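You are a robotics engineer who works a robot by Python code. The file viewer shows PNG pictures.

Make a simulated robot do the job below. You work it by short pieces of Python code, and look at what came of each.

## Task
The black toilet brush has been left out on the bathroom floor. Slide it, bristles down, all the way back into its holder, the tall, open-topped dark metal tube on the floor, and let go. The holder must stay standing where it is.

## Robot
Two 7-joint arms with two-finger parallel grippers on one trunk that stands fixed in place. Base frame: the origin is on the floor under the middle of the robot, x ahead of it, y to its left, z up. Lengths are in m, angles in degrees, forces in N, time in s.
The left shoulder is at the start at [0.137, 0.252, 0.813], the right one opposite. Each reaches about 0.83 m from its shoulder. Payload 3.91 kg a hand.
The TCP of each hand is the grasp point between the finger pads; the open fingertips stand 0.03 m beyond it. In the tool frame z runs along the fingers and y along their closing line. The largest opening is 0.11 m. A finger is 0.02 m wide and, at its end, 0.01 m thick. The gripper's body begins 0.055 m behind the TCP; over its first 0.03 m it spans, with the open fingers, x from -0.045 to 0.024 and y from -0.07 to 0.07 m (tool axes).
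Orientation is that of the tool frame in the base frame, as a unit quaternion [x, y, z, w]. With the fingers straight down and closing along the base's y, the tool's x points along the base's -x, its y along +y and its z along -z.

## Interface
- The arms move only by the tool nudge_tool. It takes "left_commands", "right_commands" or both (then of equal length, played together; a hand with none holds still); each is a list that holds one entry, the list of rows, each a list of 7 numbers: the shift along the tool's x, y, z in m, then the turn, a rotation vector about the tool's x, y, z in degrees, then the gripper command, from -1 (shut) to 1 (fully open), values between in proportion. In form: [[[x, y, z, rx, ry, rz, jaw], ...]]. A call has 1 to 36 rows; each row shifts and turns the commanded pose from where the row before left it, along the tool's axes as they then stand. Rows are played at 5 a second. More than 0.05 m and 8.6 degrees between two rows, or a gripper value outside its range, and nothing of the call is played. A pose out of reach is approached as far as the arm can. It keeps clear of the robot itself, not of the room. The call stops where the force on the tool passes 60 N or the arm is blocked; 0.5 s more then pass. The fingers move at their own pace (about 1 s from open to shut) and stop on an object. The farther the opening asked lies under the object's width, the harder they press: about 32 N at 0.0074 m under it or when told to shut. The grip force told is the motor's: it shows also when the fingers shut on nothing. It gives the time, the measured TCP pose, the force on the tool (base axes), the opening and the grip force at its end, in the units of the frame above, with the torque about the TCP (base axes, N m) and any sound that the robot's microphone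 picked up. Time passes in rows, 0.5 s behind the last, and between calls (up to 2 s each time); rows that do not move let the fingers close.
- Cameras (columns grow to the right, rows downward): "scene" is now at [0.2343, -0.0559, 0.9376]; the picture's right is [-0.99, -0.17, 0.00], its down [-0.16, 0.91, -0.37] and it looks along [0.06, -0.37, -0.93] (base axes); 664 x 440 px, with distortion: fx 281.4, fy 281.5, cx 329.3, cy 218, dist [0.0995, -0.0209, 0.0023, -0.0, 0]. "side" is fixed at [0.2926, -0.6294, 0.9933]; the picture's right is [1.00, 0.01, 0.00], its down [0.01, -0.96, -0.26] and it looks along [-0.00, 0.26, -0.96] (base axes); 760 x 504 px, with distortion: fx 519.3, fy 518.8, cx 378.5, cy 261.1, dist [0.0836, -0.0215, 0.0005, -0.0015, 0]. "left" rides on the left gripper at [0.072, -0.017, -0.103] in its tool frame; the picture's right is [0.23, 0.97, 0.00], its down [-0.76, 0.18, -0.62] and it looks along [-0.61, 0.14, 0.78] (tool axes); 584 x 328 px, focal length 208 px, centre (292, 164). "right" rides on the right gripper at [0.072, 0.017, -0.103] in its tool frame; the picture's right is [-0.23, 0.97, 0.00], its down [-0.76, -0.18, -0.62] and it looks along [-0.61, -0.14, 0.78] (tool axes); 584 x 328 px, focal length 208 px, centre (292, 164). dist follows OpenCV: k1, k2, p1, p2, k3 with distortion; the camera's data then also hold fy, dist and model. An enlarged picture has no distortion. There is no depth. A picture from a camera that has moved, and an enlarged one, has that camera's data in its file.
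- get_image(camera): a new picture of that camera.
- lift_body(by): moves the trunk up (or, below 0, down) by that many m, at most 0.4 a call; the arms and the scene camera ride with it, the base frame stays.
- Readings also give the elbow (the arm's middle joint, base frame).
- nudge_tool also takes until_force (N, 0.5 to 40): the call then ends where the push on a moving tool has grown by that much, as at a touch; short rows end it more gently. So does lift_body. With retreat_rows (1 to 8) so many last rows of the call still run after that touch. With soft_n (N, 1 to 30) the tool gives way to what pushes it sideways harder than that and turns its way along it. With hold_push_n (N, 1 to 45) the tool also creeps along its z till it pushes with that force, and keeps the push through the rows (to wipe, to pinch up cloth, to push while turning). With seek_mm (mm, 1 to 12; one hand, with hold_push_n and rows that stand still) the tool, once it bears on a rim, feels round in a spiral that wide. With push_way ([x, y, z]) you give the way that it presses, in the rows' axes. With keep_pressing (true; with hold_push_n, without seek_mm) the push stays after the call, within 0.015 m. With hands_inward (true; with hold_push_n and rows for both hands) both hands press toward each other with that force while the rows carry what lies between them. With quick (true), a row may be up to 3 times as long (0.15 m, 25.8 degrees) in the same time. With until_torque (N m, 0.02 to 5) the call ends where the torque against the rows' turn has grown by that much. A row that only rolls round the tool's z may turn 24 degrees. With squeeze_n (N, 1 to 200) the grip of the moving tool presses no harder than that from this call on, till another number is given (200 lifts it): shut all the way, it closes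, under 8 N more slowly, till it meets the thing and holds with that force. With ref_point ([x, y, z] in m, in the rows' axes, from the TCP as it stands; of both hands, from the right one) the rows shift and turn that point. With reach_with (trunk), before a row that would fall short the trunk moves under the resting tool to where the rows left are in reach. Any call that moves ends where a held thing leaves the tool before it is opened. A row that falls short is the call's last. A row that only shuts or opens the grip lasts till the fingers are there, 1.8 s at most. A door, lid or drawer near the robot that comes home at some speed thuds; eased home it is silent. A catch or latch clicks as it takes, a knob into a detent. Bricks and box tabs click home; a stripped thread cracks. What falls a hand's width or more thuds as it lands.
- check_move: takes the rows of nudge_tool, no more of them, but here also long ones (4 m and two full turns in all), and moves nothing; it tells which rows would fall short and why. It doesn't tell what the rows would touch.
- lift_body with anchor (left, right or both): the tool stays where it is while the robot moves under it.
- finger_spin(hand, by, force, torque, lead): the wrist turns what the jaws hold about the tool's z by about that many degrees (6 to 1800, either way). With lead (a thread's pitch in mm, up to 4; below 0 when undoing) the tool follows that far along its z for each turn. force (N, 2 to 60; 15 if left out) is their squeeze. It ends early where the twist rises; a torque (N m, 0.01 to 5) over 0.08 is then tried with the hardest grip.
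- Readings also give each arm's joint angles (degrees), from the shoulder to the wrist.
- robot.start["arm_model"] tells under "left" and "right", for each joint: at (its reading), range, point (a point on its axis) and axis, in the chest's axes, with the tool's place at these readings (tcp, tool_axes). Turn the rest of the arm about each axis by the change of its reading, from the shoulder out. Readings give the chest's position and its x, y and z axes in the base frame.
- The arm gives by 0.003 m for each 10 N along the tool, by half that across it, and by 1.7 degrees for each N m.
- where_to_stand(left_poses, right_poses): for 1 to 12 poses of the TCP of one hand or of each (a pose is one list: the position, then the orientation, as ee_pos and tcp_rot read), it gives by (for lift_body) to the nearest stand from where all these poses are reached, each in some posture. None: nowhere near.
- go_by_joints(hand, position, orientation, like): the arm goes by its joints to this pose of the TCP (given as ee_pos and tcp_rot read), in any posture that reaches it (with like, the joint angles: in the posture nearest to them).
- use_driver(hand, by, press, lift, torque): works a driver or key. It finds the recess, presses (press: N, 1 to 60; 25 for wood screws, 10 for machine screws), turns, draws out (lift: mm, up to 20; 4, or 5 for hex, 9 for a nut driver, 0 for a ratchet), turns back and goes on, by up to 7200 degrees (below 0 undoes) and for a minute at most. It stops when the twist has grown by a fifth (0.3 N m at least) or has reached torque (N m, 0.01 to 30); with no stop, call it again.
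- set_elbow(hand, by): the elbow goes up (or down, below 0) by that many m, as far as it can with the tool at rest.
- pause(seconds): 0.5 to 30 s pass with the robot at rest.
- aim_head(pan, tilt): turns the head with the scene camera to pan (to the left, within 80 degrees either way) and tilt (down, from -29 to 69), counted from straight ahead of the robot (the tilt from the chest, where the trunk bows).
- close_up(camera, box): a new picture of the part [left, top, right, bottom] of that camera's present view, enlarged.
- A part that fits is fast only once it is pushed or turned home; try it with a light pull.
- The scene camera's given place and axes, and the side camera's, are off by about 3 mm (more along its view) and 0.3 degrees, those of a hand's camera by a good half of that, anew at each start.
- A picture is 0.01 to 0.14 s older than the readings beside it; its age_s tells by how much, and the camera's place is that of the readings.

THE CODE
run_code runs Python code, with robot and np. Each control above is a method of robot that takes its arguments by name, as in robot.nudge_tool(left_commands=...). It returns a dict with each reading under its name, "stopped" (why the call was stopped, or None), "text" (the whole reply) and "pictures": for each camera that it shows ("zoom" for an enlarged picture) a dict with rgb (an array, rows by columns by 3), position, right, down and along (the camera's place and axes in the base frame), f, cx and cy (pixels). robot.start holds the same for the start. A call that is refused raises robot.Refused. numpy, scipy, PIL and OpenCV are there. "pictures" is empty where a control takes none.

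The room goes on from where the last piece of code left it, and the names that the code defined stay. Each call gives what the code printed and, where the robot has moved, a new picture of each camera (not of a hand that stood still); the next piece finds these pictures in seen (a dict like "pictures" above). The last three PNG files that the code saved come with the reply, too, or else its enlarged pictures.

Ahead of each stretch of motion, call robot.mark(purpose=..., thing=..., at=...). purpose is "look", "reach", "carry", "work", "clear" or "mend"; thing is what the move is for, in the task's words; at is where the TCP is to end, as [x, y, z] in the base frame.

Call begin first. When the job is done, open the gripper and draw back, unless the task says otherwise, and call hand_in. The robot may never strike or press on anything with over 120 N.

Request:
begin()

```text
The code runs in /workdir/runs/start0.
time: 0.0
left_ee_pos: [0.3629, -0.0476, 0.331]
left_tcp_rot: [0.0, 1.0, 0.0, 0.0]
left_contact_force: [0.0, -0.5, -0.5]
left_ft_torque: [0.01, 0.01, -0.02]
left_grip_width: 0.1099
left_finger_force: 0.0
left_joint angles: [49.6, -5.5, -52.8, 95.5, -0.3, -102.2, 52.9]
left_elbow: [0.1767, 0.2, 0.4857]
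right_ee_pos: [0.2737, -0.4106, 0.3221]
right_tcp_rot: [0.0, 1.0, 0.0, 0.0]
right_contact_force: [-0.7, 0.2, -0.4]
right_ft_torque: [-0.04, 0.02, 0.01]
right_grip_width: 0.1099
right_finger_force: 0.0
right_joint angles: [11.0, 74.4, -23.0, 121.3, 39.1, -53.4, 47.4]
right_elbow: [0.0991, -0.5684, 0.7109]
trunk travel left (down, up): [-0.084, 0.43]
chest position: [0.1222, -0.0009, 0.8269]
chest axes: [[0.6982, 0.0, -0.7159], [0.0, 1.0, 0.0], [0.7159, 0.0, 0.6982]]
head pan, tilt: [-80.2, 68.1]
at 0 s; pictures: scene, right, left, side
```

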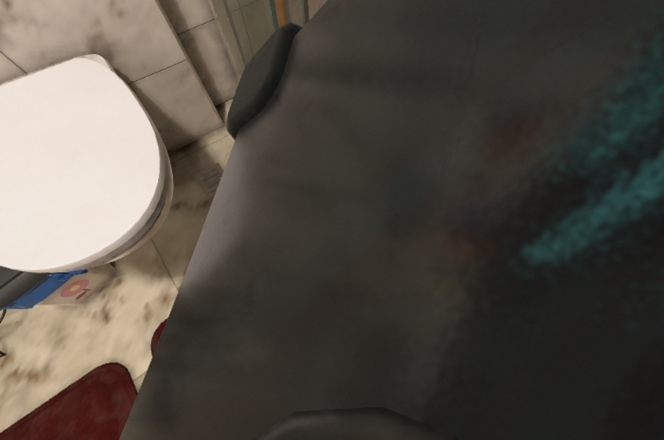

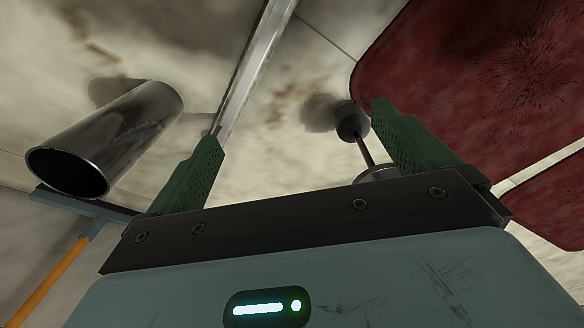

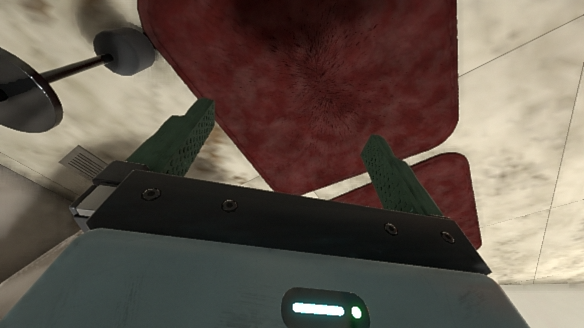

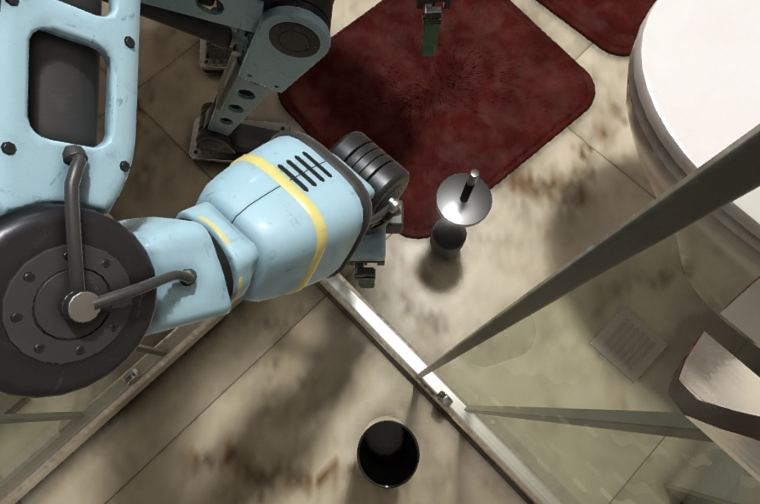

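```python
import numpy as np
from PIL import Image
S=robot.start
print(S.keys())
for k,p in S['pictures'].items():
    print(k,{a:(b if a!='rgb' else b.shape) for a,b in p.items()})
    Image.fromarray(p['rgb']).save(f's_{k}.png')
print(S['arm_model'])
z1=robot.close_up(camera='side',box=[400,150,540,290]); 
z2=robot.close_up(camera='side',box=[330,390,450,504]);
for i,z in enumerate([z1,z2]):
    p=z['pictures']['zoom']; print({a:(b if a!='rgb' else b.shape) for a,b in p.items()})
    Image.fromarray(p['rgb']).save(f'z{i}.png')
Image.fromarray(S['pictures']['side']['rgb']).resize((1520,1008),Image.LANCZOS).save('side2.png')
```

```text
dict_keys(['stopped', 'text', 'time', 'left_ee_pos', 'left_tcp_rot', 'left_contact_force', 'left_ft_torque', 'left_grip_width', 'left_finger_force', 'left_joint angles', 'left_elbow', 'right_ee_pos', 'right_tcp_rot', 'right_contact_force', 'right_ft_torque', 'right_grip_width', 'right_finger_force', 'right_joint angles', 'right_elbow', 'trunk travel left (down, up)', 'chest position', 'chest axes', 'head pan, tilt', 'pictures', 'arm_model'])
scene {'position': array([ 0.2343, -0.0559,  0.9376]), 'right': array([-0.9854, -0.17  ,  0.    ]), 'down': array([-0.1577,  0.9142, -0.3733]), 'along': array([ 0.0634, -0.3678, -0.9277]), 'f': 281.4, 'cx': 329.3, 'cy': 218.0, 'fy': 281.5, 'dist': array([ 0.0995, -0.0209,  0.0023, -0.    ,  0.    ]), 'model': 'radial', 'age_s': 0.039, 'rgb': (440, 664, 3)}
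right {'position': array([ 0.202 , -0.3935,  0.4251]), 'right': array([2.259e-01, 9.742e-01, 7.000e-04]), 'down': array([ 0.7618, -0.1772,  0.6231]), 'along': array([ 0.6071, -0.1403, -0.7822]), 'f': 208.5, 'cx': 292.0, 'cy': 164.0, 'age_s': 0.039, 'rgb': (328, 584, 3)}
left {'position': array([ 0.2898, -0.0645,  0.4352]), 'right': array([-2.285e-01,  9.735e-01,  9.000e-04]), 'down': array([0.7601, 0.1779, 0.625 ]), 'along': array([ 0.6083,  0.1435, -0.7806]), 'f': 208.5, 'cx': 292.0, 'cy': 164.0, 'age_s': 0.043, 'rgb': (328, 584, 3)}
side {'position': array([ 0.2926, -0.6294,  0.9933]), 'right': array([1.    , 0.0059, 0.    ]), 'down': array([ 0.0057, -0.9649, -0.2625]), 'along': array([-0.0015,  0.2625, -0.9649]), 'f': 519.3, 'cx': 378.5, 'cy': 261.1, 'fy': 518.8, 'dist': array([ 0.0836, -0.0215,  0.0005, -0.0015,  0.    ]), 'model': 'radial', 'age_s': 0.078, 'rgb': (504, 760, 3)}
{'left': {'at': [49.59, -5.52, -52.77, 95.48, -0.25, -102.22, 52.92], 'range': [[-66.0, 170.0], [-23.0, 147.0], [-147.0, 147.0], [2.0, 144.0], [-164.0, 164.0], [-115.0, 115.0], [-172.0, 172.0]], 'point': [[0.02, 0.182, 0.0], [0.02, 0.252, 0.0], [0.0957, 0.2424, -0.0644], [0.2822, 0.1962, -0.1994], [0.3314, 0.1144, -0.1613], [0.3857, -0.0484, -0.0423], [0.4251, -0.0484, -0.0807]], 'axis': [[0.0, -1.0, 0.0], [0.6483, 0.0, 0.7614], [-0.7579, 0.0962, 0.6453], [-0.5605, -0.6022, -0.5685], [-0.2601, 0.7797, -0.5696], [-0.557, -0.603, -0.5711], [-0.7158, -0.0002, 0.6983]], 'slides': [False, False, False, False, False, False, False], 'tcp': [0.5217, -0.0484, -0.175], 'tool_axes': [[-0.6983, -0.0001, -0.7158], [-0.0002, 1.0, 0.0001], [0.7158, 0.0002, -0.6983]]}, 'right': {'at': [11.0, 74.36, -23.03, 121.35, 39.1, -53.37, 47.39], 'range': [[-66.0, 170.0], [-23.0, 147.0], [-147.0, 147.0], [2.0, 144.0],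 [-164.0, 164.0], [-115.0, 115.0], [-172.0, 172.0]], 'point': [[0.02, -0.182, 0.0], [0.02, -0.252, 0.0], [0.0251, -0.3481, -0.0264], [0.0664, -0.5693, -0.0939], [0.1622, -0.5342, -0.1065], [0.3306, -0.4107, -0.1124], [0.3699, -0.4107, -0.1508]], 'axis': [[0.0, -1.0, 0.0], [-0.9816, 0.0, -0.1909], [0.0515, -0.963, -0.2647], [0.2149, -0.2482, 0.9446], [0.8061, 0.5911, -0.0281], [0.5145, -0.6766, 0.5268], [0.7156, 0.0003, -0.6985]], 'slides': [False, False, False, False, False, False, False], 'tcp': [0.4665, -0.4107, -0.2451], 'tool_axes': [[-0.6985, -0.0005, -0.7156], [-0.0006, 1.0, -0.0001], [0.7156, 0.0003, -0.6985]]}}
{'position': array([ 0.2926, -0.6294,  0.9933]), 'right': array([1.    , 0.0059, 0.    ]), 'down': array([ 0.0057, -0.9649, -0.2625]), 'along': array([-0.0015,  0.2625, -0.9649]), 'f': 1874.1, 'cx': 51.7, 'cy': 399.9, 'age_s': 0.078, 'rgb': (505, 760, 3)}
{'position': array([ 0.2926, -0.6294,  0.9933]), 'right': array([1.    , 0.0059, 0.    ]), 'down': array([ 0.0057, -0.9649, -0.2625]), 'along': array([-0.0015,  0.2625, -0.9649]), 'f': 2365.4, 'cx': 327.5, 'cy': -584.2, 'age_s': 0.078, 'rgb': (505, 760, 3)}
at 0 s; pictures: z0.png, z1.png, side2.png
```

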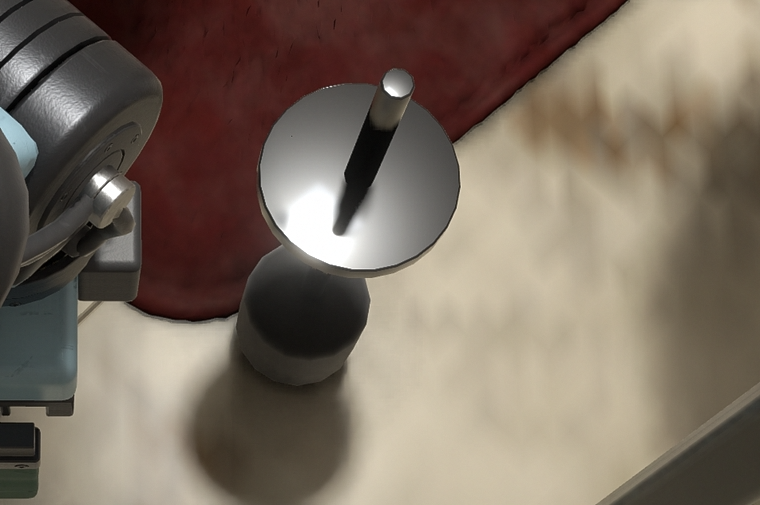

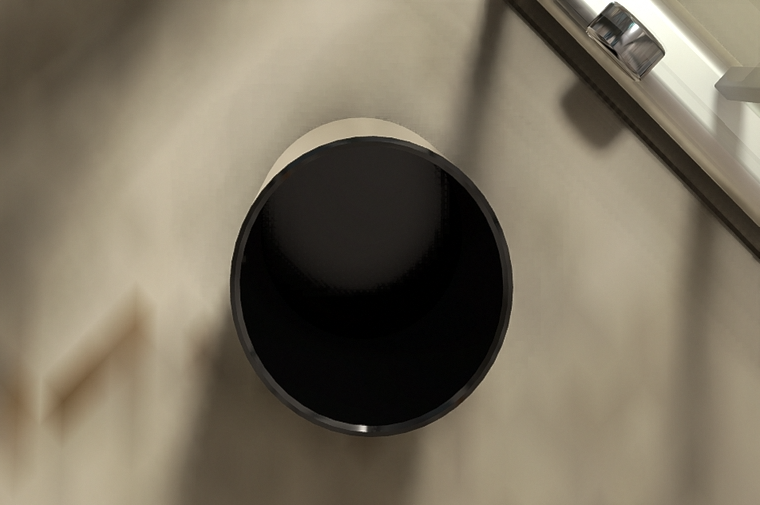

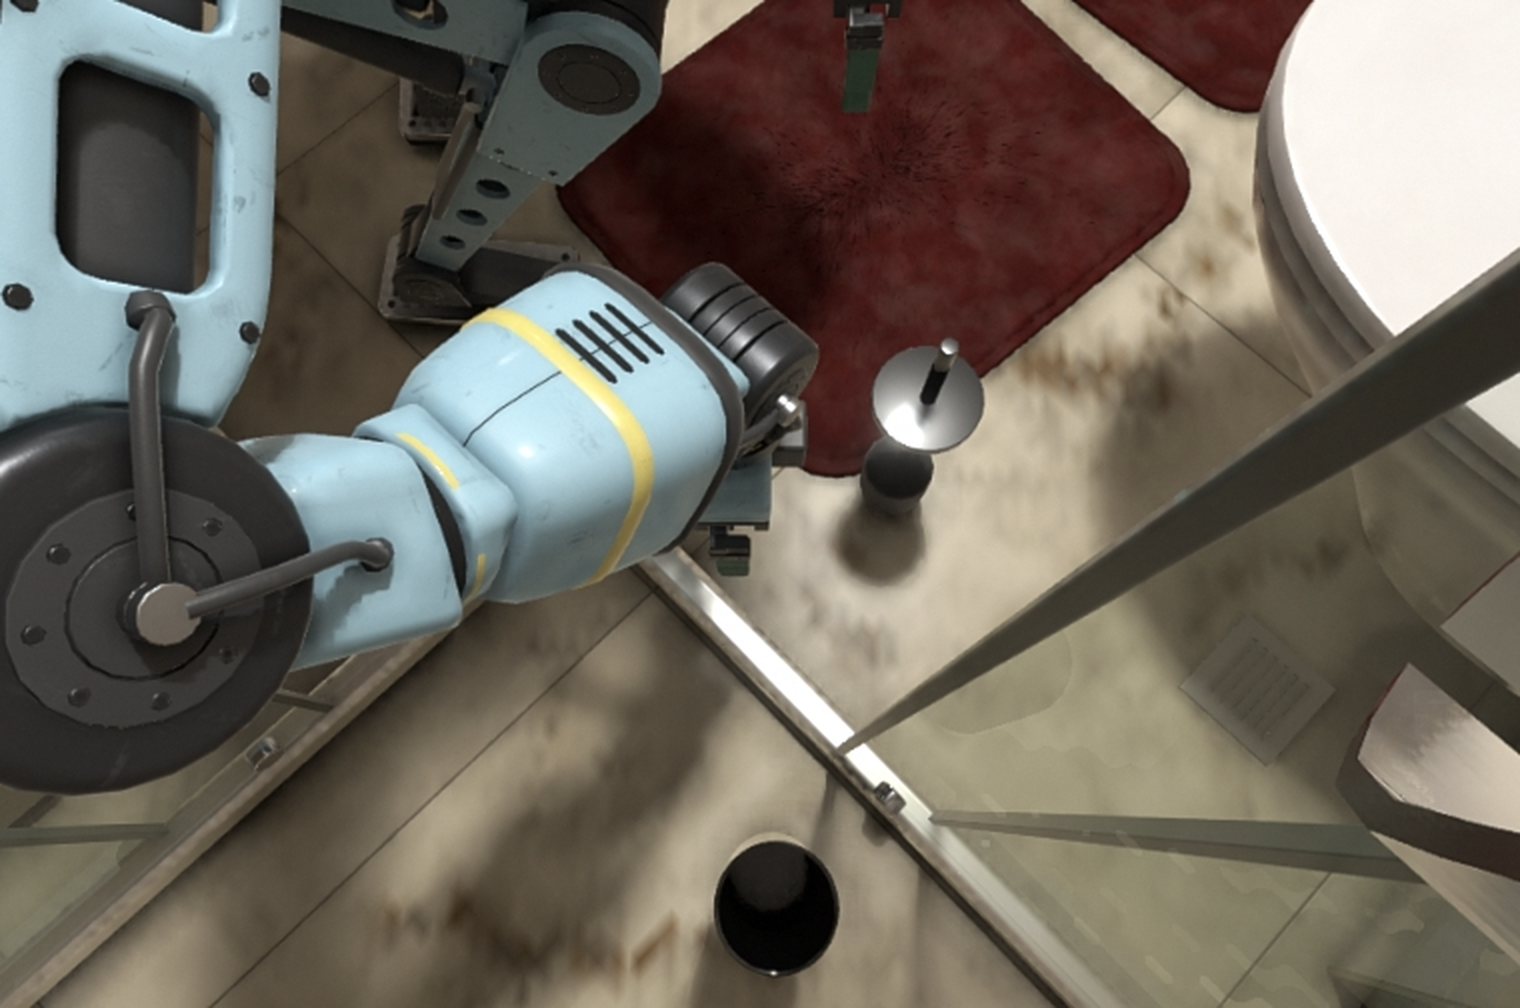

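```python
Z={'side_brush':z1['pictures']['zoom'],'side_holder':z2['pictures']['zoom']}
def cu(name,cam,box):
    p=robot.close_up(camera=cam,box=box)['pictures']['zoom']; Z[name]=p
    print(name,{a:(b if a!='rgb' else b.shape) for a,b in p.items()})
    Image.fromarray(p['rgb']).save(f'{name}.png'); return p
cu('r_holder','right',[10,70,230,210])
cu('r_brush','right',[280,80,460,200])
cu('l_brush','left',[0,10,200,140])
```

```text
r_holder {'position': array([ 0.202 , -0.3935,  0.4251]), 'right': array([2.259e-01, 9.742e-01, 7.000e-04]), 'down': array([ 0.7618, -0.1772,  0.6231]), 'along': array([ 0.6071, -0.1403, -0.7822]), 'f': 488.5, 'cx': 684.1, 'cy': 220.2, 'age_s': 0.039, 'rgb': (328, 584, 3)}
r_brush {'position': array([ 0.202 , -0.3935,  0.4251]), 'right': array([2.259e-01, 9.742e-01, 7.000e-04]), 'down': array([ 0.7618, -0.1772,  0.6231]), 'along': array([ 0.6071, -0.1403, -0.7822]), 'f': 570.0, 'cx': 78.8, 'cy': 229.6, 'age_s': 0.039, 'rgb': (328, 584, 3)}
l_brush {'position': array([ 0.2898, -0.0645,  0.4352]), 'right': array([-2.285e-01,  9.735e-01,  9.000e-04]), 'down': array([0.7601, 0.1779, 0.625 ]), 'along': array([ 0.6083,  0.1435, -0.7806]), 'f': 526.1, 'cx': 736.7, 'cy': 388.6, 'age_s': 0.043, 'rgb': (328, 584, 3)}
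at 0 s; pictures: r_holder.png, r_brush.png, l_brush.png
```

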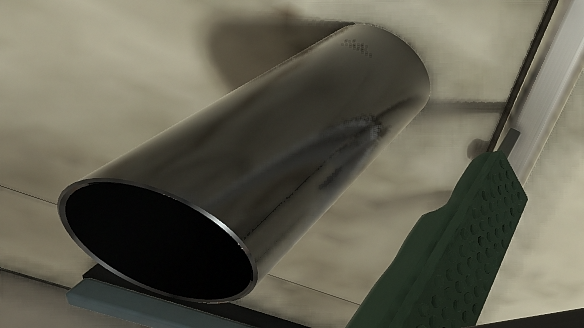

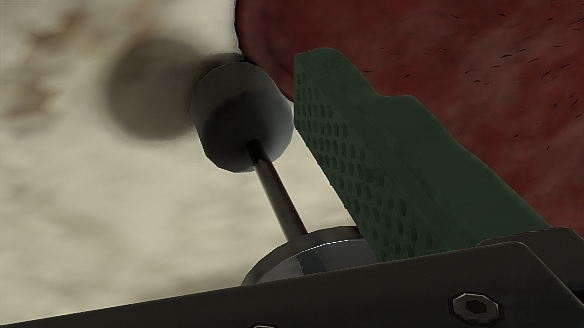

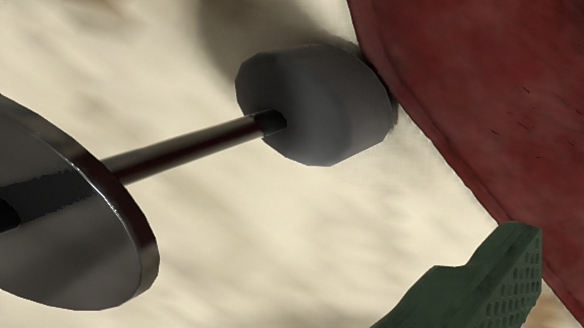

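```python
import cv2
from scipy.optimize import least_squares
def ray(p,u,v):
    if 'dist' in p:
        K=np.array([[p['f'],0,p['cx']],[0,p['fy'],p['cy']],[0,0,1]])
        x,y=cv2.undistortPoints(np.array([[[u,v]]],float),K,np.array(p['dist']))[0,0]
    else: x,y=(u-p['cx'])/p['f'],(v-p['cy'])/p['f']
    d=p['along']+x*p['right']+y*p['down']; return np.array(p['position']),d/np.linalg.norm(d)
def onz(p,u,v,z):
    o,d=ray(p,u,v); return o+d*(z-o[2])/d[2]
def proj(p,X):
    X=np.atleast_2d(X)-p['position']; c=np.c_[X@p['right'],X@p['down'],X@p['along']]
    if 'dist' in p:
        K=np.array([[p['f'],0,p['cx']],[0,p['fy'],p['cy']],[0,0,1]])
        return cv2.projectPoints(c,np.zeros(3),np.zeros(3),K,np.array(p['dist']))[0][:,0]
    return np.c_[p['cx']+p['f']*c[:,0]/c[:,2],p['cy']+p['f']*c[:,1]/c[:,2]]
def tri(*obs):
    A=np.zeros((3,3));b=np.zeros(3);rs=[]
    for p,u,v in obs:
        o,d=ray(p,u,v);M=np.eye(3)-np.outer(d,d);A+=M;b+=M@o;rs.append((M,o))
    X=np.linalg.solve(A,b);return X,[np.linalg.norm(M@(X-o)) for M,o in rs]
def fitcirc(obs,x0):
    def r(q):
        return [np.linalg.norm(onz(p,u,v,q[2])[:2]-q[:2])-q[3] for p,pts in obs for u,v in pts]
    s=least_squares(r,x0);return s.x,np.round(s.fun,4)
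print('holder rim',fitcirc([(Z['side_holder'],[(231,285),(512,285),(372,136),(365,436),(270,388),(470,390),(472,185)]),(Z['r_holder'],[(58,203),(100,179),(160,191),(220,221),(257,272),(220,303),(150,291),(90,256)])],[.3,-.7,.25,.045]))
print('holder rim inner',fitcirc([(Z['side_holder'],[(240,285),(503,285),(372,143),(365,426)]),(Z['r_holder'],[(65,205),(100,183),(160,196),(220,228),(252,272),(220,298)])],[.3,-.7,.25,.045]))
print('lid top',fitcirc([(Z['side_brush'],[(259,175),(460,180),(355,83),(360,269),(290,107),(430,245),(285,240)]),(Z['l_brush'],[(0,112),(50,143),(105,195),(135,250),(137,290),(100,310),(40,305)])],[.42,-.3,.25,.045]))
print('head top centre',tri((Z['r_brush'],253,146),(Z['l_brush'],280,120)))
for z in [.3,.32,.34,.36,.38,.4]: print(z,onz(Z['side_brush'],398,82,z))
for z in [.24,.25,.26,.27,.28]: print(z,onz(Z['side_brush'],358,178,z))
sd=S['pictures']['side']
for n,(u,v) in {'door foot':(421,375),'fixed glass':(466,409),'corner':(320,283),'sill end':(532,502),'left sill':(0,490),'ldoor':(166,353),'l fixed':(83,415)}.items():
    print(n,onz(sd,u,v,0.03))
```

```text
holder rim (array([ 0.30586333, -0.69450865,  0.23575516,  0.04262981]), array([-0.0007,  0.0002, -0.0001,  0.0002, -0.0006, -0.0004, -0.0006,
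        0.0003,  0.0003, -0.0002,  0.001 , -0.    , -0.0003,  0.0007,
        0.0002]))
holder rim inner (array([ 0.30567645, -0.69454698,  0.23580156,  0.03980517]), array([-0.0007,  0.0005,  0.0007,  0.0002,  0.0003,  0.0008, -0.0009,
       -0.0002,  0.0005, -0.0012]))
lid top (array([ 0.42413341, -0.32146367,  0.23555917,  0.04394557]), array([-0.0004, -0.0005, -0.0007, -0.0009, -0.0009, -0.0007,  0.0008,
        0.0005,  0.0011,  0.0005, -0.0009,  0.0002,  0.0003,  0.0016]))
head top centre (array([ 0.42531768, -0.32085742,  0.07929038]), [np.float64(0.0001365040013838955), np.float64(0.00013650400138405248)])
0.3 [ 0.42993469 -0.30754951  0.3       ]
0.32 [ 0.42597293 -0.31683411  0.32      ]
0.34 [ 0.42201116 -0.3261187   0.34      ]
0.36 [ 0.41804939 -0.3354033   0.36      ]
0.38 [ 0.41408762 -0.34468789  0.38      ]
0.4 [ 0.41012585 -0.35397249  0.4       ]
0.24 [ 0.42268926 -0.32470467  0.24      ]
0.25 [ 0.42096233 -0.32874947  0.25      ]
0.26 [ 0.41923541 -0.33279428  0.26      ]
0.27 [ 0.41750848 -0.33683909  0.27      ]
0.28 [ 0.41578156 -0.34088389  0.28      ]
door foot [ 0.36921467 -0.58029711  0.03      ]
fixed glass [ 0.44773467 -0.63793413  0.03      ]
corner [ 0.18036315 -0.41109277  0.03      ]
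sill end [ 0.55093059 -0.784041    0.03      ]
left sill [-0.3286376  -0.76146252  0.03      ]
ldoor [-0.0912738  -0.54161658  0.03      ]
l fixed [-0.21776205 -0.64623841  0.03      ]
at 0 s; pictures: none, as the robot has not moved
```

```python
cu('side_door','side',[400,330,520,420])
cu('side_ldoor','side',[0,290,240,450])
cu('scene_top','scene',[170,0,350,130])
def w2t(d): return [-d[0],d[1],-d[2]]
P=[np.array(S['right_ee_pos']),np.array([.4245,-.3212,.30]),np.array([.40,-.35,.40]),np.array([.27,-.51,.55]),np.array([.245,-.58,.57]),np.array([.306,-.6945,.57]),np.array([.306,-.6945,.31])]
rows=[w2t(b-a)+[0,0,0,1] for a,b in zip(P[:-1],P[1:])]
r=robot.check_move(right_commands=[rows]);print(r)
print(robot.where_to_stand(right_poses=[list(p)+[0,1,0,0] for p in P]))
```

```text
side_door {'position': array([ 0.2926, -0.6294,  0.9933]), 'right': array([1.    , 0.0059, 0.    ]), 'down': array([ 0.0057, -0.9649, -0.2625]), 'along': array([-0.0015,  0.2625, -0.9649]), 'f': 2933.6, 'cx': -77.6, 'cy': -387.1, 'age_s': 0.078, 'rgb': (505, 760, 3)}
side_ldoor {'position': array([ 0.2926, -0.6294,  0.9933]), 'right': array([1.    , 0.0059, 0.    ]), 'down': array([ 0.0057, -0.9649, -0.2625]), 'along': array([-0.0015,  0.2625, -0.9649]), 'f': 1656.7, 'cx': 1177.8, 'cy': -88.6, 'age_s': 0.078, 'rgb': (505, 760, 3)}
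scene_top {'position': array([ 0.2343, -0.0559,  0.9376]), 'right': array([-0.9854, -0.17  ,  0.    ]), 'down': array([-0.1577,  0.9142, -0.3733]), 'along': array([ 0.0634, -0.3678, -0.9277]), 'f': 1003.5, 'cx': 570.0, 'cy': 744.5, 'age_s': 0.039, 'rgb': (441, 664, 3)}
{'stopped': None, 'text': 'every row is in reach', 'every row is in reach': '', 'pictures': {}}
{'stopped': None, 'text': 'by: 0.0', 'by': 0.0, 'pictures': {}}
at 0 s; pictures: scene, side, side_door.png, side_ldoor.png, scene_top.png
```

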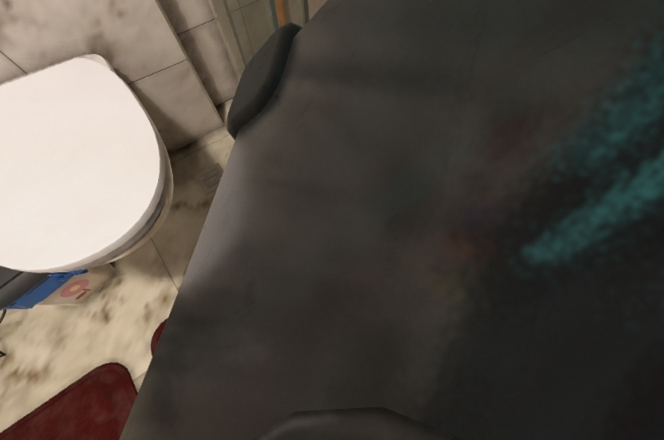

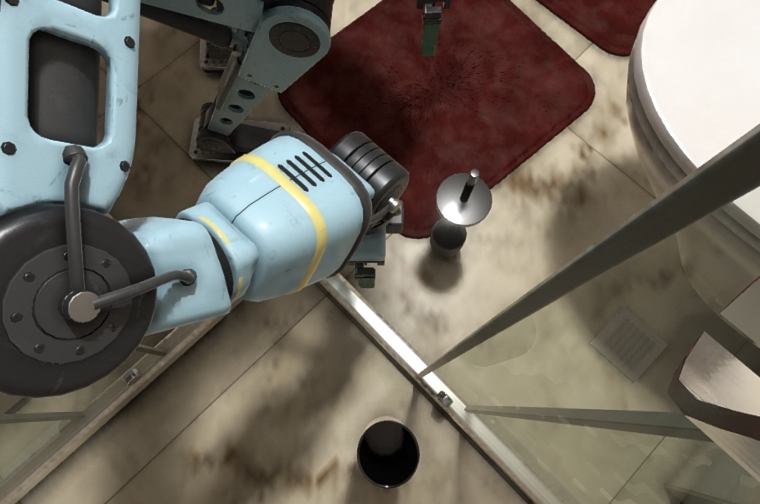

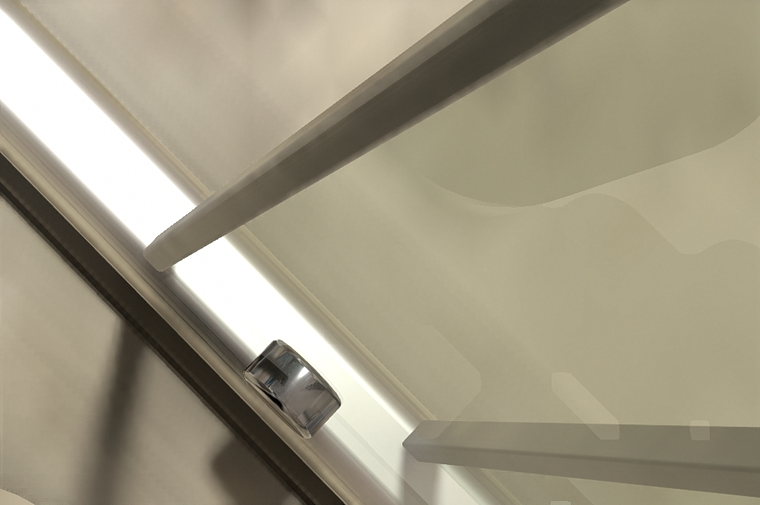

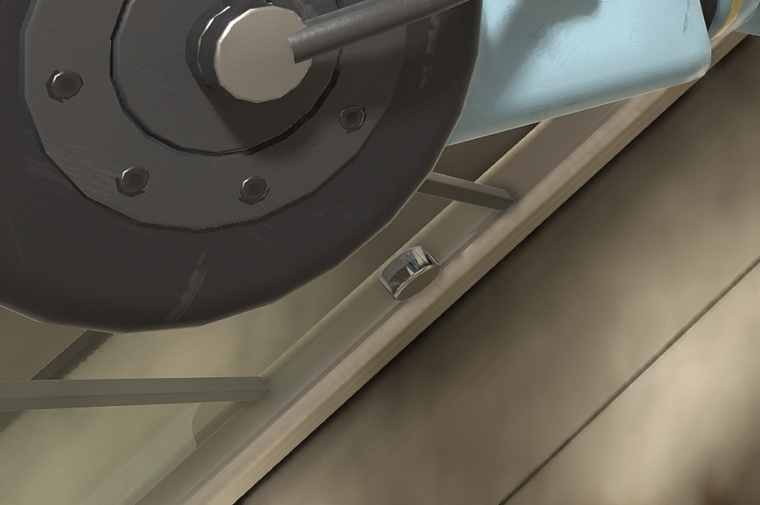

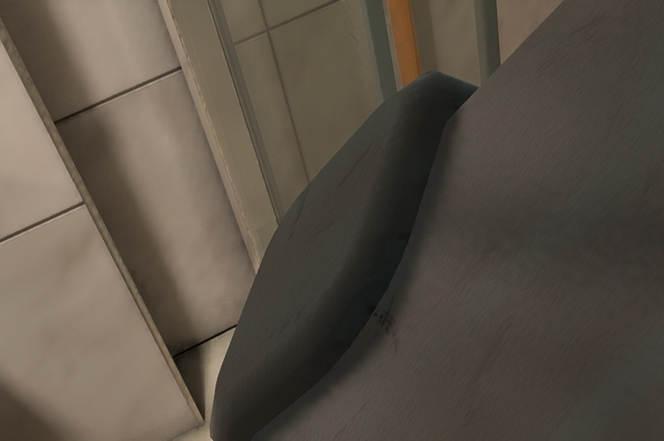

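```python
from scipy.spatial.transform import Rotation as Rot
AM=S['arm_model']['right']
at=np.array(AM['at']);rng=np.array(AM['range']);PT=np.array(AM['point']);AX=np.array(AM['axis']);AX/=np.linalg.norm(AX,axis=1)[:,None]
def fk(q,st=S):
    cp=np.array(st['chest position']);cR=np.array(st['chest axes']).T
    R=np.eye(3);t=np.zeros(3);pts=[]
    for i in range(7):
        pts.append(R@PT[i]+t)
        Ri=Rot.from_rotvec(AX[i]*np.radians(q[i]-at[i])).as_matrix()
        t=R@(PT[i]-Ri@PT[i])+t;R=R@Ri
    tcp=R@np.array(AM['tcp'])+t;Rt=R@np.array(AM['tool_axes']).T
    return cp+cR@tcp,cR@Rt,np.array([cp+cR@p for p in pts])
print(fk(at))
def ik(q0,p,R,st=S):
    q=q0.copy()
    for _ in range(30):
        p0,R0,_p=fk(q,st);e=np.r_[p-p0,0.3*Rot.from_matrix(R@R0.T).as_rotvec()]
        if np.linalg.norm(e)<1e-4:break
        J=np.zeros((6,7))
        for i in range(7):
            qq=q.copy();qq[i]+=.1;p1,R1,_p=fk(qq,st);J[:,i]=np.r_[p1-p0,0.3*Rot.from_matrix(R1@R0.T).as_rotvec()]/.1
        dq=J.T@np.linalg.solve(J@J.T+1e-8*np.eye(6),e);q=np.clip(q+np.clip(dq,-8,8),rng[:,0],rng[:,1])
    return q,np.linalg.norm(e)
R0=Rot.from_quat([0,1,0,0]).as_matrix()
def Rz(a):return Rot.from_euler('z',a,degrees=True).as_matrix()
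def Ry(a):return Rot.from_euler('y',a,degrees=True).as_matrix()
ER=np.array([.369,-.58]);EL=np.array([-.09,-.54])
def ddoor(p,E,d):
    d=np.array(d)/np.linalg.norm(d);s=max(0,(p[:2]-E)@d);return np.linalg.norm(p[:2]-E-s*d)
def sim(way,q=at,st=S):
    q=q.copy();pp,Rp,_=fk(q,st)
    for p,R in way:
        p=np.array(p);rv=Rot.from_matrix(R@Rp.T).as_rotvec()
        for s in np.linspace(0,1,9)[1:]:
            q,e=ik(q,pp+s*(p-pp),Rot.from_rotvec(rv*s).as_matrix()@Rp,st)
        pp,Rp=p,R;_,_,J=fk(q,st)
        print(np.round(p,3),np.round(q),'err %.3f'%e,'elb',np.round(J[3],3),'dL %.3f dR %.3f'%(ddoor(J[3],EL,[-1,-.9]),ddoor(J[3],ER,[.9,-1])),'wr dR %.3f'%ddoor(J[5],ER,[.9,-1]))
for tilt,y0,y1 in [(0,30,30),(0,20,-30),(40,10,-50),(60,10,-50),(90,10,-50)]:
    print('tilt',tilt,y0,y1)
    ys=[y0,y0,.5*(y0+y1),.25*y0+.75*y1,y1,y1]
    sim([(p,Rz(y)@Ry(-tilt)@R0) for p,y in zip(P[1:],ys)])
```

```text
(array([ 0.27244321, -0.4116    ,  0.32180383]), array([[-9.9999074e-01, -4.9051000e-04, -4.2423000e-04],
       [-5.0000000e-04,  1.0000000e+00,  3.0000000e-04],
       [ 4.2423000e-04,  3.5972000e-04, -9.9999074e-01]]), array([[ 0.136164  , -0.1829    ,  0.812582  ],
       [ 0.136164  , -0.2529    ,  0.812582  ],
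       [ 0.12082506, -0.349     ,  0.79049843],
       [ 0.10133747, -0.5702    ,  0.71380326],
       [ 0.15920469, -0.5351    ,  0.63642272],
       [ 0.27255776, -0.4116    ,  0.51174578],
       [ 0.27250646, -0.4116    ,  0.45680003]]))
tilt 0 30 30
[ 0.424 -0.321  0.3  ] [ 51.  48. -40. 105.  40. -77.   8.] err 0.000 elb [ 0.181 -0.488  0.58 ] dL 0.276 dR 0.209 wr dR 0.265
[ 0.4  -0.35  0.4 ] [ 47.  63. -32. 123.  51. -83.  14.] err 0.000 elb [ 0.165 -0.542  0.648] dL 0.255 dR 0.207 wr dR 0.232
[ 0.27 -0.51  0.55] [ 42. 135. -59. 136.  99. -18. -16.] err 0.000 elb [ 0.165 -0.505  1.03 ] dL 0.257 dR 0.218 wr dR 0.121
[ 0.245 -0.58   0.57 ] [ 60. 134. -72. 125. 116. -30. -45.] err 0.000 elb [ 0.093 -0.511  1.02 ] dL 0.185 dR 0.284 wr dR 0.124
[ 0.306 -0.694  0.57 ] [ 63. 120. -64.  95. 124. -49. -59.] err 0.000 elb [ 0.107 -0.556  0.951] dL 0.198 dR 0.263 wr dR 0.123
[ 0.306 -0.694  0.31 ] [ 55.  83. -67.  67. 112. -35. -59.] err 0.000 elb [ 0.159 -0.58   0.746] dL 0.252 dR 0.210 wr dR 0.123
tilt 0 20 -30
[ 0.424 -0.321  0.3  ] [ 50.  47. -38. 105.  40. -78.  17.] err 0.000 elb [ 0.177 -0.485  0.576] dL 0.273 dR 0.214 wr dR 0.265
[ 0.4  -0.35  0.4 ] [ 45.  62. -29. 123.  50. -84.  23.] err 0.000 elb [ 0.162 -0.539  0.642] dL 0.252 dR 0.211 wr dR 0.232
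[ 0.27 -0.51  0.55] [ 41. 136. -58. 135. 100. -17.  18.] err 0.000 elb [ 0.17  -0.503  1.032] dL 0.263 dR 0.213 wr dR 0.121
[ 0.245 -0.58   0.57 ] [ 57. 135. -71. 125. 118. -28.   1.] err 0.000 elb [ 0.102 -0.509  1.024] dL 0.195 dR 0.276 wr dR 0.124
[ 0.306 -0.694  0.57 ] [ 57. 121. -63.  95. 128. -46.  -2.] err 0.000 elb [ 0.12  -0.552  0.961] dL 0.210 dR 0.251 wr dR 0.123
[ 0.306 -0.694  0.31 ] [ 49.  82. -59.  67. 110. -36.   1.] err 0.000 elb [ 0.155 -0.579  0.743] dL 0.248 dR 0.214 wr dR 0.123
tilt 40 10 -50
[ 0.424 -0.321  0.3  ] [ 23.  47. -24. 111.   1. -34.  43.] err 0.000 elb [ 0.068 -0.486  0.583] dL 0.167 dR 0.315 wr dR 0.246
[ 0.4  -0.35  0.4 ] [  6.  62.  -9. 130.   5. -40.  51.] err 0.000 elb [ 0.057 -0.545  0.67 ] dL 0.147 dR 0.314 wr dR 0.227
[ 0.27 -0.51  0.55] [-58.  38.  61. 144.  26. -29.  56.] err 0.020 elb [-0.107 -0.477  0.858] dL 0.065 dR 0.487 wr dR 0.239
[ 0.245 -0.58   0.57 ] [-61.  34.  69. 140.  34. -31.  61.] err 0.000 elb [-0.115 -0.464  0.875] dL 0.080 dR 0.498 wr dR 0.235
[ 0.306 -0.694  0.57 ] [-58.  52.  76. 120.  44. -41.  68.] err 0.000 elb [-0.043 -0.533  0.848] dL 0.048 dR 0.415 wr dR 0.143
[ 0.306 -0.694  0.31 ] [ -4.  60.   7.  87.   0. -28.  97.] err 0.000 elb [ 0.029 -0.542  0.684] dL 0.119 dR 0.343 wr dR 0.143
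tilt 60 10 -50
[ 0.424 -0.321  0.3  ] [ 13.  30. -10. 103. -26.  -7.  50.] err 0.000 elb [ 0.004 -0.413  0.551] dL 0.158 dR 0.401 wr dR 0.254
[ 0.4  -0.35  0.4 ] [ -2.  43.  -0. 124. -19. -16.  54.] err 0.000 elb [-0.024 -0.478  0.624] dL 0.091 dR 0.406 wr dR 0.240
[ 0.27 -0.51  0.55] [-43.  24.  46. 143.  -9. -16.  68.] err 0.000 elb [-0.157 -0.41   0.783] dL 0.146 dR 0.553 wr dR 0.283
[ 0.245 -0.58   0.57 ] [-43.  23.  54. 140.  -2. -23.  74.] err 0.000 elb [-0.16  -0.406  0.79 ] dL 0.152 dR 0.557 wr dR 0.275
[ 0.306 -0.694  0.57 ] [-35.  43.  59. 124.   7. -40.  79.] err 0.000 elb [-0.085 -0.498  0.76 ] dL 0.042 dR 0.461 wr dR 0.169
[ 0.306 -0.694  0.31 ] [  9.  28.  26.  83. -34. -18.  86.] err 0.000 elb [-0.017 -0.419  0.566] dL 0.142 dR 0.418 wr dR 0.169
tilt 90 10 -50
[ 0.424 -0.321  0.3  ] [ 20.   4.  13.  79. -30.  43.  32.] err 0.000 elb [ 0.016 -0.281  0.502] dL 0.280 dR 0.463 wr dR 0.261
[ 0.4  -0.35  0.4 ] [  6.   9.  15. 105. -30.  31.  43.] err 0.000 elb [-0.052 -0.315  0.543] dL 0.228 dR 0.497 wr dR 0.251
[ 0.27 -0.51  0.55] [-15.  -2.  43. 129. -16.  18.  52.] err 0.000 elb [-0.144 -0.263  0.632] dL 0.282 dR 0.603 wr dR 0.309
[ 0.245 -0.58   0.57 ] [-11.  -3.  52. 129. -13.   6.  53.] err 0.000 elb [-0.132 -0.26   0.613] dL 0.283 dR 0.594 wr dR 0.300
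[ 0.306 -0.694  0.57 ] [  8.  11.  54. 117. -16. -14.  51.] err 0.000 elb [-0.045 -0.343  0.546] dL 0.202 dR 0.477 wr dR 0.188
[ 0.306 -0.694  0.31 ] [ 38.   5.  65.  60. -27.  35.  32.] err 0.000 elb [ 0.103 -0.308  0.485] dL 0.302 dR 0.381 wr dR 0.188
at 0 s; pictures: none, as the robot has not moved
```

```python
last=S
def pose(st=None):
    st=st or last
    return np.array(st['right_ee_pos']),Rot.from_quat(st['right_tcp_rot']).as_matrix()
def torows(p,R,seq):
    rows=[]
    for p1,R1,j in seq:
        rows.append([float(a) for a in np.r_[R.T@(p1-p),np.degrees(Rot.from_matrix(R.T@R1).as_rotvec()),j]]);p,R=p1,R1
    return rows
def line(p,R,p1,R1,j0,j1,n,ease=True):
    rv=Rot.from_matrix(R1@R.T).as_rotvec();out=[]
    for t in np.linspace(0,1,n+1)[1:]:
        s=(3*t*t-2*t**3) if ease else t
        out.append((p+s*(np.array(p1)-p),Rot.from_rotvec(rv*s).as_matrix()@R,j0+t*(j1-j0)))
    return out
def show(r):
    for k in ['stopped','time','right_ee_pos','right_tcp_rot','right_contact_force','right_ft_torque','right_grip_width','right_finger_force','right_joint angles','right_elbow','chest position']:print(k,r.get(k))
    print([l for l in r['text'].split('\n') if not l.startswith(('left_','right_','chest','head','trunk','time'))])
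def play(seq,**kw):
    global last
    last=robot.nudge_tool(right_commands=[torows(*pose(),seq)],**kw);show(last);return last
RG=Rz(32)@R0
B=np.array([.4243,-.3214,.30]);dirv=np.array([np.cos(np.radians(31)),np.sin(np.radians(31)),0])
pre=B-0.04*dirv+[0,0,.006]
robot.mark(purpose='reach',thing='black toilet brush',at=B.tolist())
r=play(line(*pose(),pre,RG,1,.2,7))
```

```text
stopped None
time 1.9
right_ee_pos [0.3902, -0.3399, 0.3057]
right_tcp_rot [-0.278, 0.961, 0.0, -0.002]
right_contact_force [0.3, -1.1, 0.4]
right_ft_torque [0.0, -0.02, 0.01]
right_grip_width 0.066
right_finger_force 0.1
right_joint angles [44.6, 54.2, -37.8, 110.2, 41.1, -73.8, 7.7]
right_elbow [0.1574, -0.512, 0.6026]
chest position [0.1222, -0.0009, 0.8269]
["right joints allow a turn about the tool's z of: [220.0, -200.0]"]
at 2 s; pictures: scene, right, side
```

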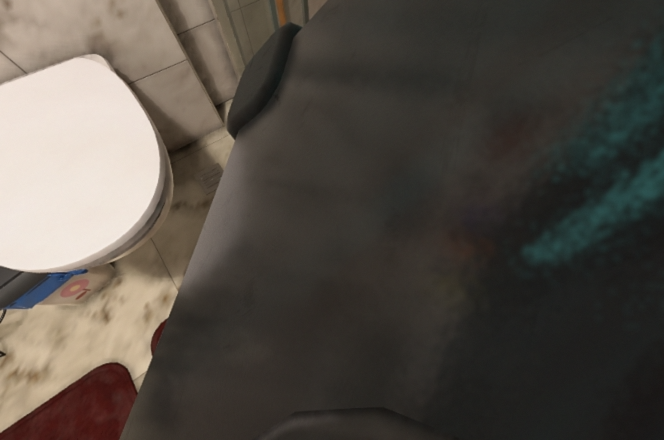

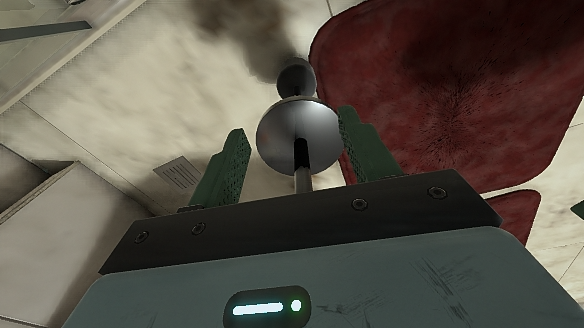

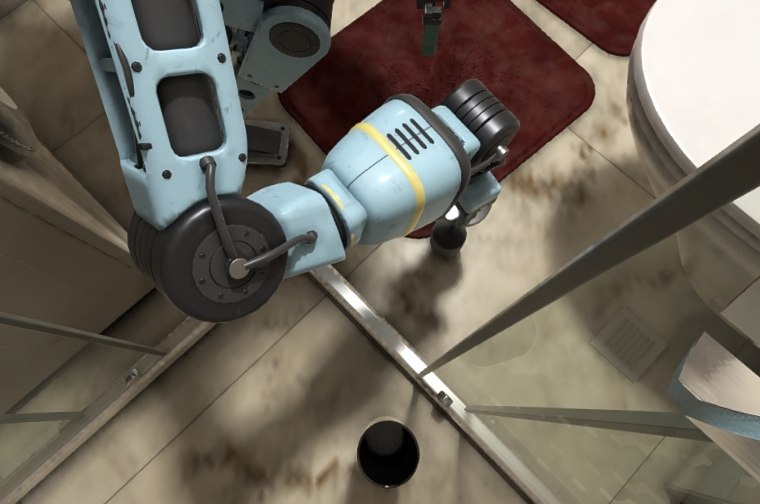

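```python
p=cu('r_brush2','right',[220,50,380,200])
from PIL import ImageDraw
def circ(c,r,n=60):
    a=np.linspace(0,2*np.pi,n);return np.array(c)+np.c_[r*np.cos(a),r*np.sin(a),0*a]
def overlay(p,curves,name,k=2):
    im=Image.fromarray(p['rgb']).resize((p['rgb'].shape[1]*k,p['rgb'].shape[0]*k),Image.LANCZOS)
    im=Image.fromarray((255*(np.array(im)/255.)**.7).astype(np.uint8));d=ImageDraw.Draw(im)
    for c in curves:
        for u,v in proj(p,c): d.ellipse([k*u-1,k*v-1,k*u+1,k*v+1],fill=(0,255,0))
    im.save(name)
bx,by=B[:2]
overlay(p,[circ([bx,by,.2356],.0435),circ([bx,by,.07],.034),circ([bx,by,.2356],.006,12),np.c_[[bx]*34,[by]*34,np.arange(34)*.01]],'ov.png')
print('cabinet corner',onz(sd,158,288,0),onz(sd,158,288,.1))
```

```text
r_brush2 {'position': array([ 0.3211, -0.3643,  0.4085]), 'right': array([-3.264e-01,  9.452e-01,  2.000e-04]), 'down': array([0.7395, 0.2552, 0.623 ]), 'along': array([ 0.5888,  0.2035, -0.7822]), 'f': 456.0, 'cx': 274.5, 'cy': 249.3, 'age_s': 0.032, 'rgb': (328, 584, 3)}
cabinet corner [-0.13293331 -0.41531372  0.        ] [-0.09009295 -0.43686675  0.1       ]
at 2 s; pictures: r_brush2.png, ov.png
```

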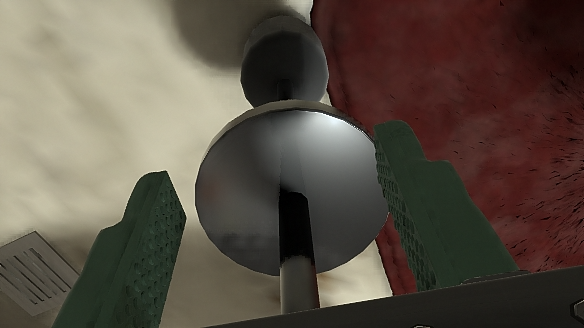

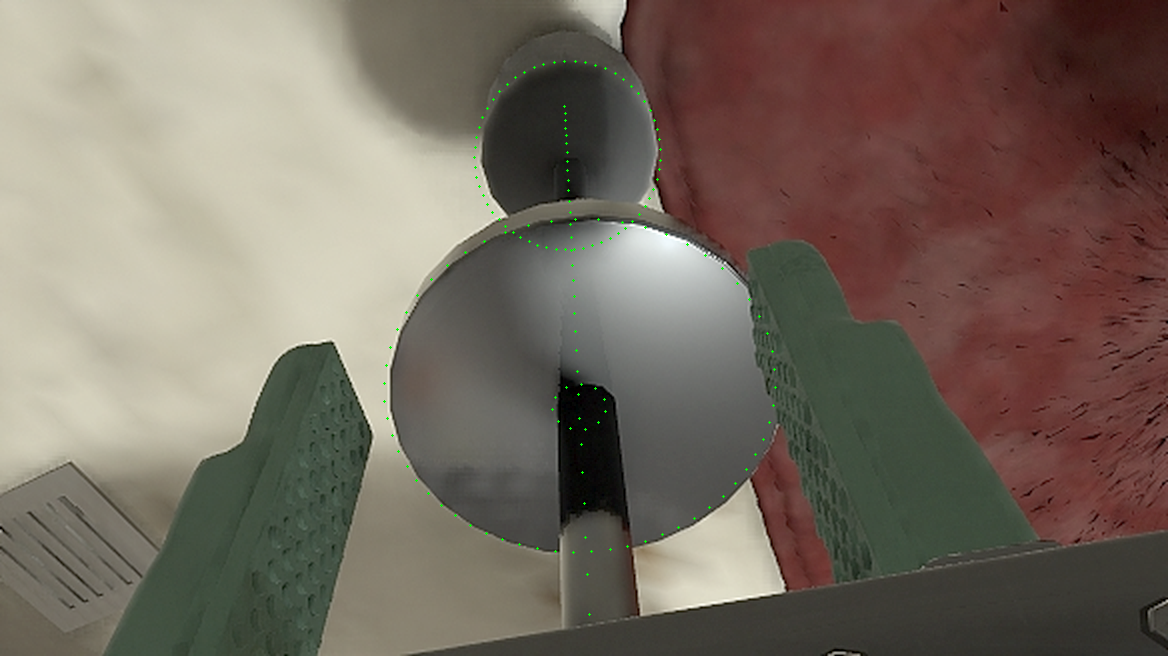

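```python
B=np.array([.4238,-.3204,.298])
robot.mark(purpose='reach',thing='black toilet brush',at=B.tolist())
seq=line(*pose(),B,RG,.2,-.2,4)+[(B,RG,-1)]
r=play(seq)
```

```text
stopped None
time 4.2
right_ee_pos [0.4245, -0.323, 0.2975]
right_tcp_rot [-0.274, 0.962, 0.001, 0.003]
right_contact_force [-0.2, 0.4, 0.1]
right_ft_torque [0.0, 0.0, 0.05]
right_grip_width 0.013
right_finger_force 32.2
right_joint angles [50.3, 48.3, -39.3, 104.7, 40.0, -76.5, 6.0]
right_elbow [0.1793, -0.4878, 0.5802]
chest position [0.1222, -0.0009, 0.8269]
["right joints allow a turn about the tool's z of: [220.0, -200.0]"]
at 4 s; pictures: scene, right, side
```

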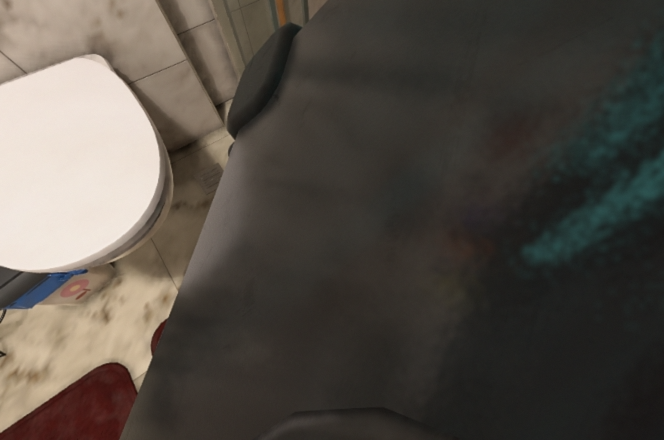

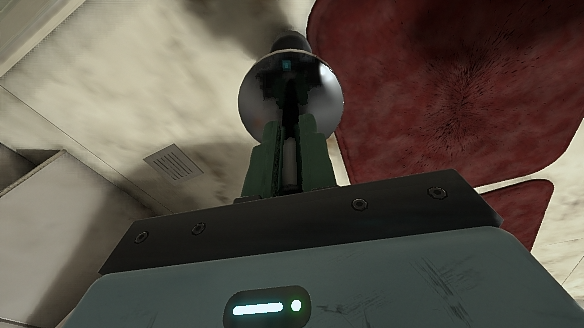

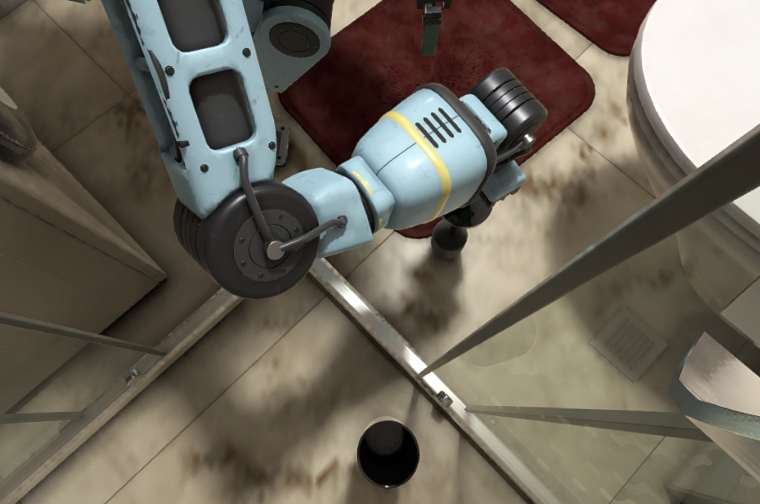

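```python
from scipy.interpolate import CubicSpline
cu('r_grip','right',[210,10,370,150]);grip_state=last
W=np.array([[.4245,-.323,.2975],[.421,-.328,.345],[.36,-.41,.415],[.282,-.488,.48],[.248,-.57,.548],[.262,-.645,.566],[.3058,-.6945,.562]])
s=np.r_[0,np.cumsum(np.linalg.norm(np.diff(W,axis=0),axis=1))];cs=CubicSpline(s,W,bc_type='natural');print(s)
sim([(cs(t),RG) for t in np.linspace(0,s[-1],14)[1:]]+[([.3058,-.6945,z],RG) for z in (.48,.4,.31)],q=np.array(last['right_joint angles']))
print(robot.check_move(right_commands=[torows(*pose(),[(cs(t),RG,-1) for t in np.linspace(0,s[-1],20)[1:]]+[(np.array([.3058,-.6945,.3]),RG,-1)])])['text'])
```

```text
r_grip {'position': array([ 0.3527, -0.3454,  0.4001]), 'right': array([-3.207e-01,  9.472e-01,  7.000e-04]), 'down': array([0.7362, 0.2488, 0.6293]), 'along': array([ 0.596 ,  0.2023, -0.7771]), 'f': 488.5, 'cx': 296.7, 'cy': 360.8, 'age_s': 0.041, 'rgb': (328, 584, 3)}
[0.         0.0478905  0.17176544 0.29980059 0.41162187 0.49001192
 0.55622892]
[ 0.422 -0.327  0.34 ] [ 51.  52. -37. 112.  43. -82.   8.] err 0.000 elb [ 0.179 -0.505  0.597] dL 0.271 dR 0.204 wr dR 0.259
[ 0.409 -0.345  0.373] [ 48.  59. -34. 118.  48. -82.   9.] err 0.000 elb [ 0.169 -0.528  0.626] dL 0.259 dR 0.207 wr dR 0.238
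[ 0.387 -0.376  0.396] [ 42.  68. -29. 123.  53. -77.  10.] err 0.000 elb [ 0.153 -0.556  0.674] dL 0.243 dR 0.218 wr dR 0.205
[ 0.36  -0.41   0.415] [ 32.  82. -25. 126.  58. -65.  12.] err 0.000 elb [ 0.149 -0.581  0.75 ] dL 0.242 dR 0.220 wr dR 0.171
[ 0.332 -0.438  0.434] [ 27. 100. -31. 129.  61. -46.  18.] err 0.000 elb [ 0.175 -0.583  0.846] dL 0.269 dR 0.194 wr dR 0.146
[ 0.306 -0.463  0.455] [ 30. 112. -42. 132.  62. -33.  19.] err 0.000 elb [ 0.187 -0.568  0.91 ] dL 0.279 dR 0.182 wr dR 0.133
[ 0.282 -0.488  0.48 ] [ 32. 122. -50. 133.  65. -23.  16.] err 0.000 elb [ 0.191 -0.548  0.958] dL 0.281 dR 0.180 wr dR 0.127
[ 0.264 -0.515  0.508] [ 28. 132. -55. 133.  74.  -8.   7.] err 0.000 elb [ 0.216 -0.516  1.003] dL 0.307 dR 0.166 wr dR 0.124
[ 0.251 -0.547  0.535] [ 10. 146. -60. 130.  73.  17.  11.] err 0.000 elb [ 0.302 -0.459  1.016] dL 0.401 dR 0.138 wr dR 0.122
[ 0.248 -0.585  0.554] [ 10. 147. -65. 123.  58.  24.  24.] err 0.002 elb [ 0.302 -0.457  1.019] dL 0.401 dR 0.140 wr dR 0.122
[ 0.254 -0.627  0.564] [  6. 147. -67. 115.  54.  32.  31.] err 0.000 elb [ 0.315 -0.459  1.006] dL 0.413 dR 0.133 wr dR 0.124
[ 0.275 -0.664  0.566] [  0. 145. -66. 105.  51.  38.  36.] err 0.000 elb [ 0.329 -0.465  0.985] dL 0.425 dR 0.122 wr dR 0.126
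[ 0.306 -0.694  0.562] [ -5. 144. -63.  95.  50.  44.  43.] err 0.000 elb [ 0.342 -0.47   0.961] dL 0.437 dR 0.113 wr dR 0.123
[ 0.306 -0.694  0.48 ] [-14. 136. -52.  90.  52.  36.  42.] err 0.000 elb [ 0.337 -0.502  0.909] dL 0.429 dR 0.084 wr dR 0.124
[ 0.306 -0.694  0.4  ] [-27. 129. -37.  82.  53.  30.  42.] err 0.000 elb [ 0.329 -0.524  0.846] dL 0.419 dR 0.069 wr dR 0.124
[ 0.306 -0.694  0.31 ] [-52. 126. -17.  67.  54.  29.  45.] err 0.000 elb [ 0.318 -0.528  0.76 ] dL 0.408 dR 0.073 wr dR 0.124
every row is in reach
at 4 s; pictures: scene, side, r_grip.png
```

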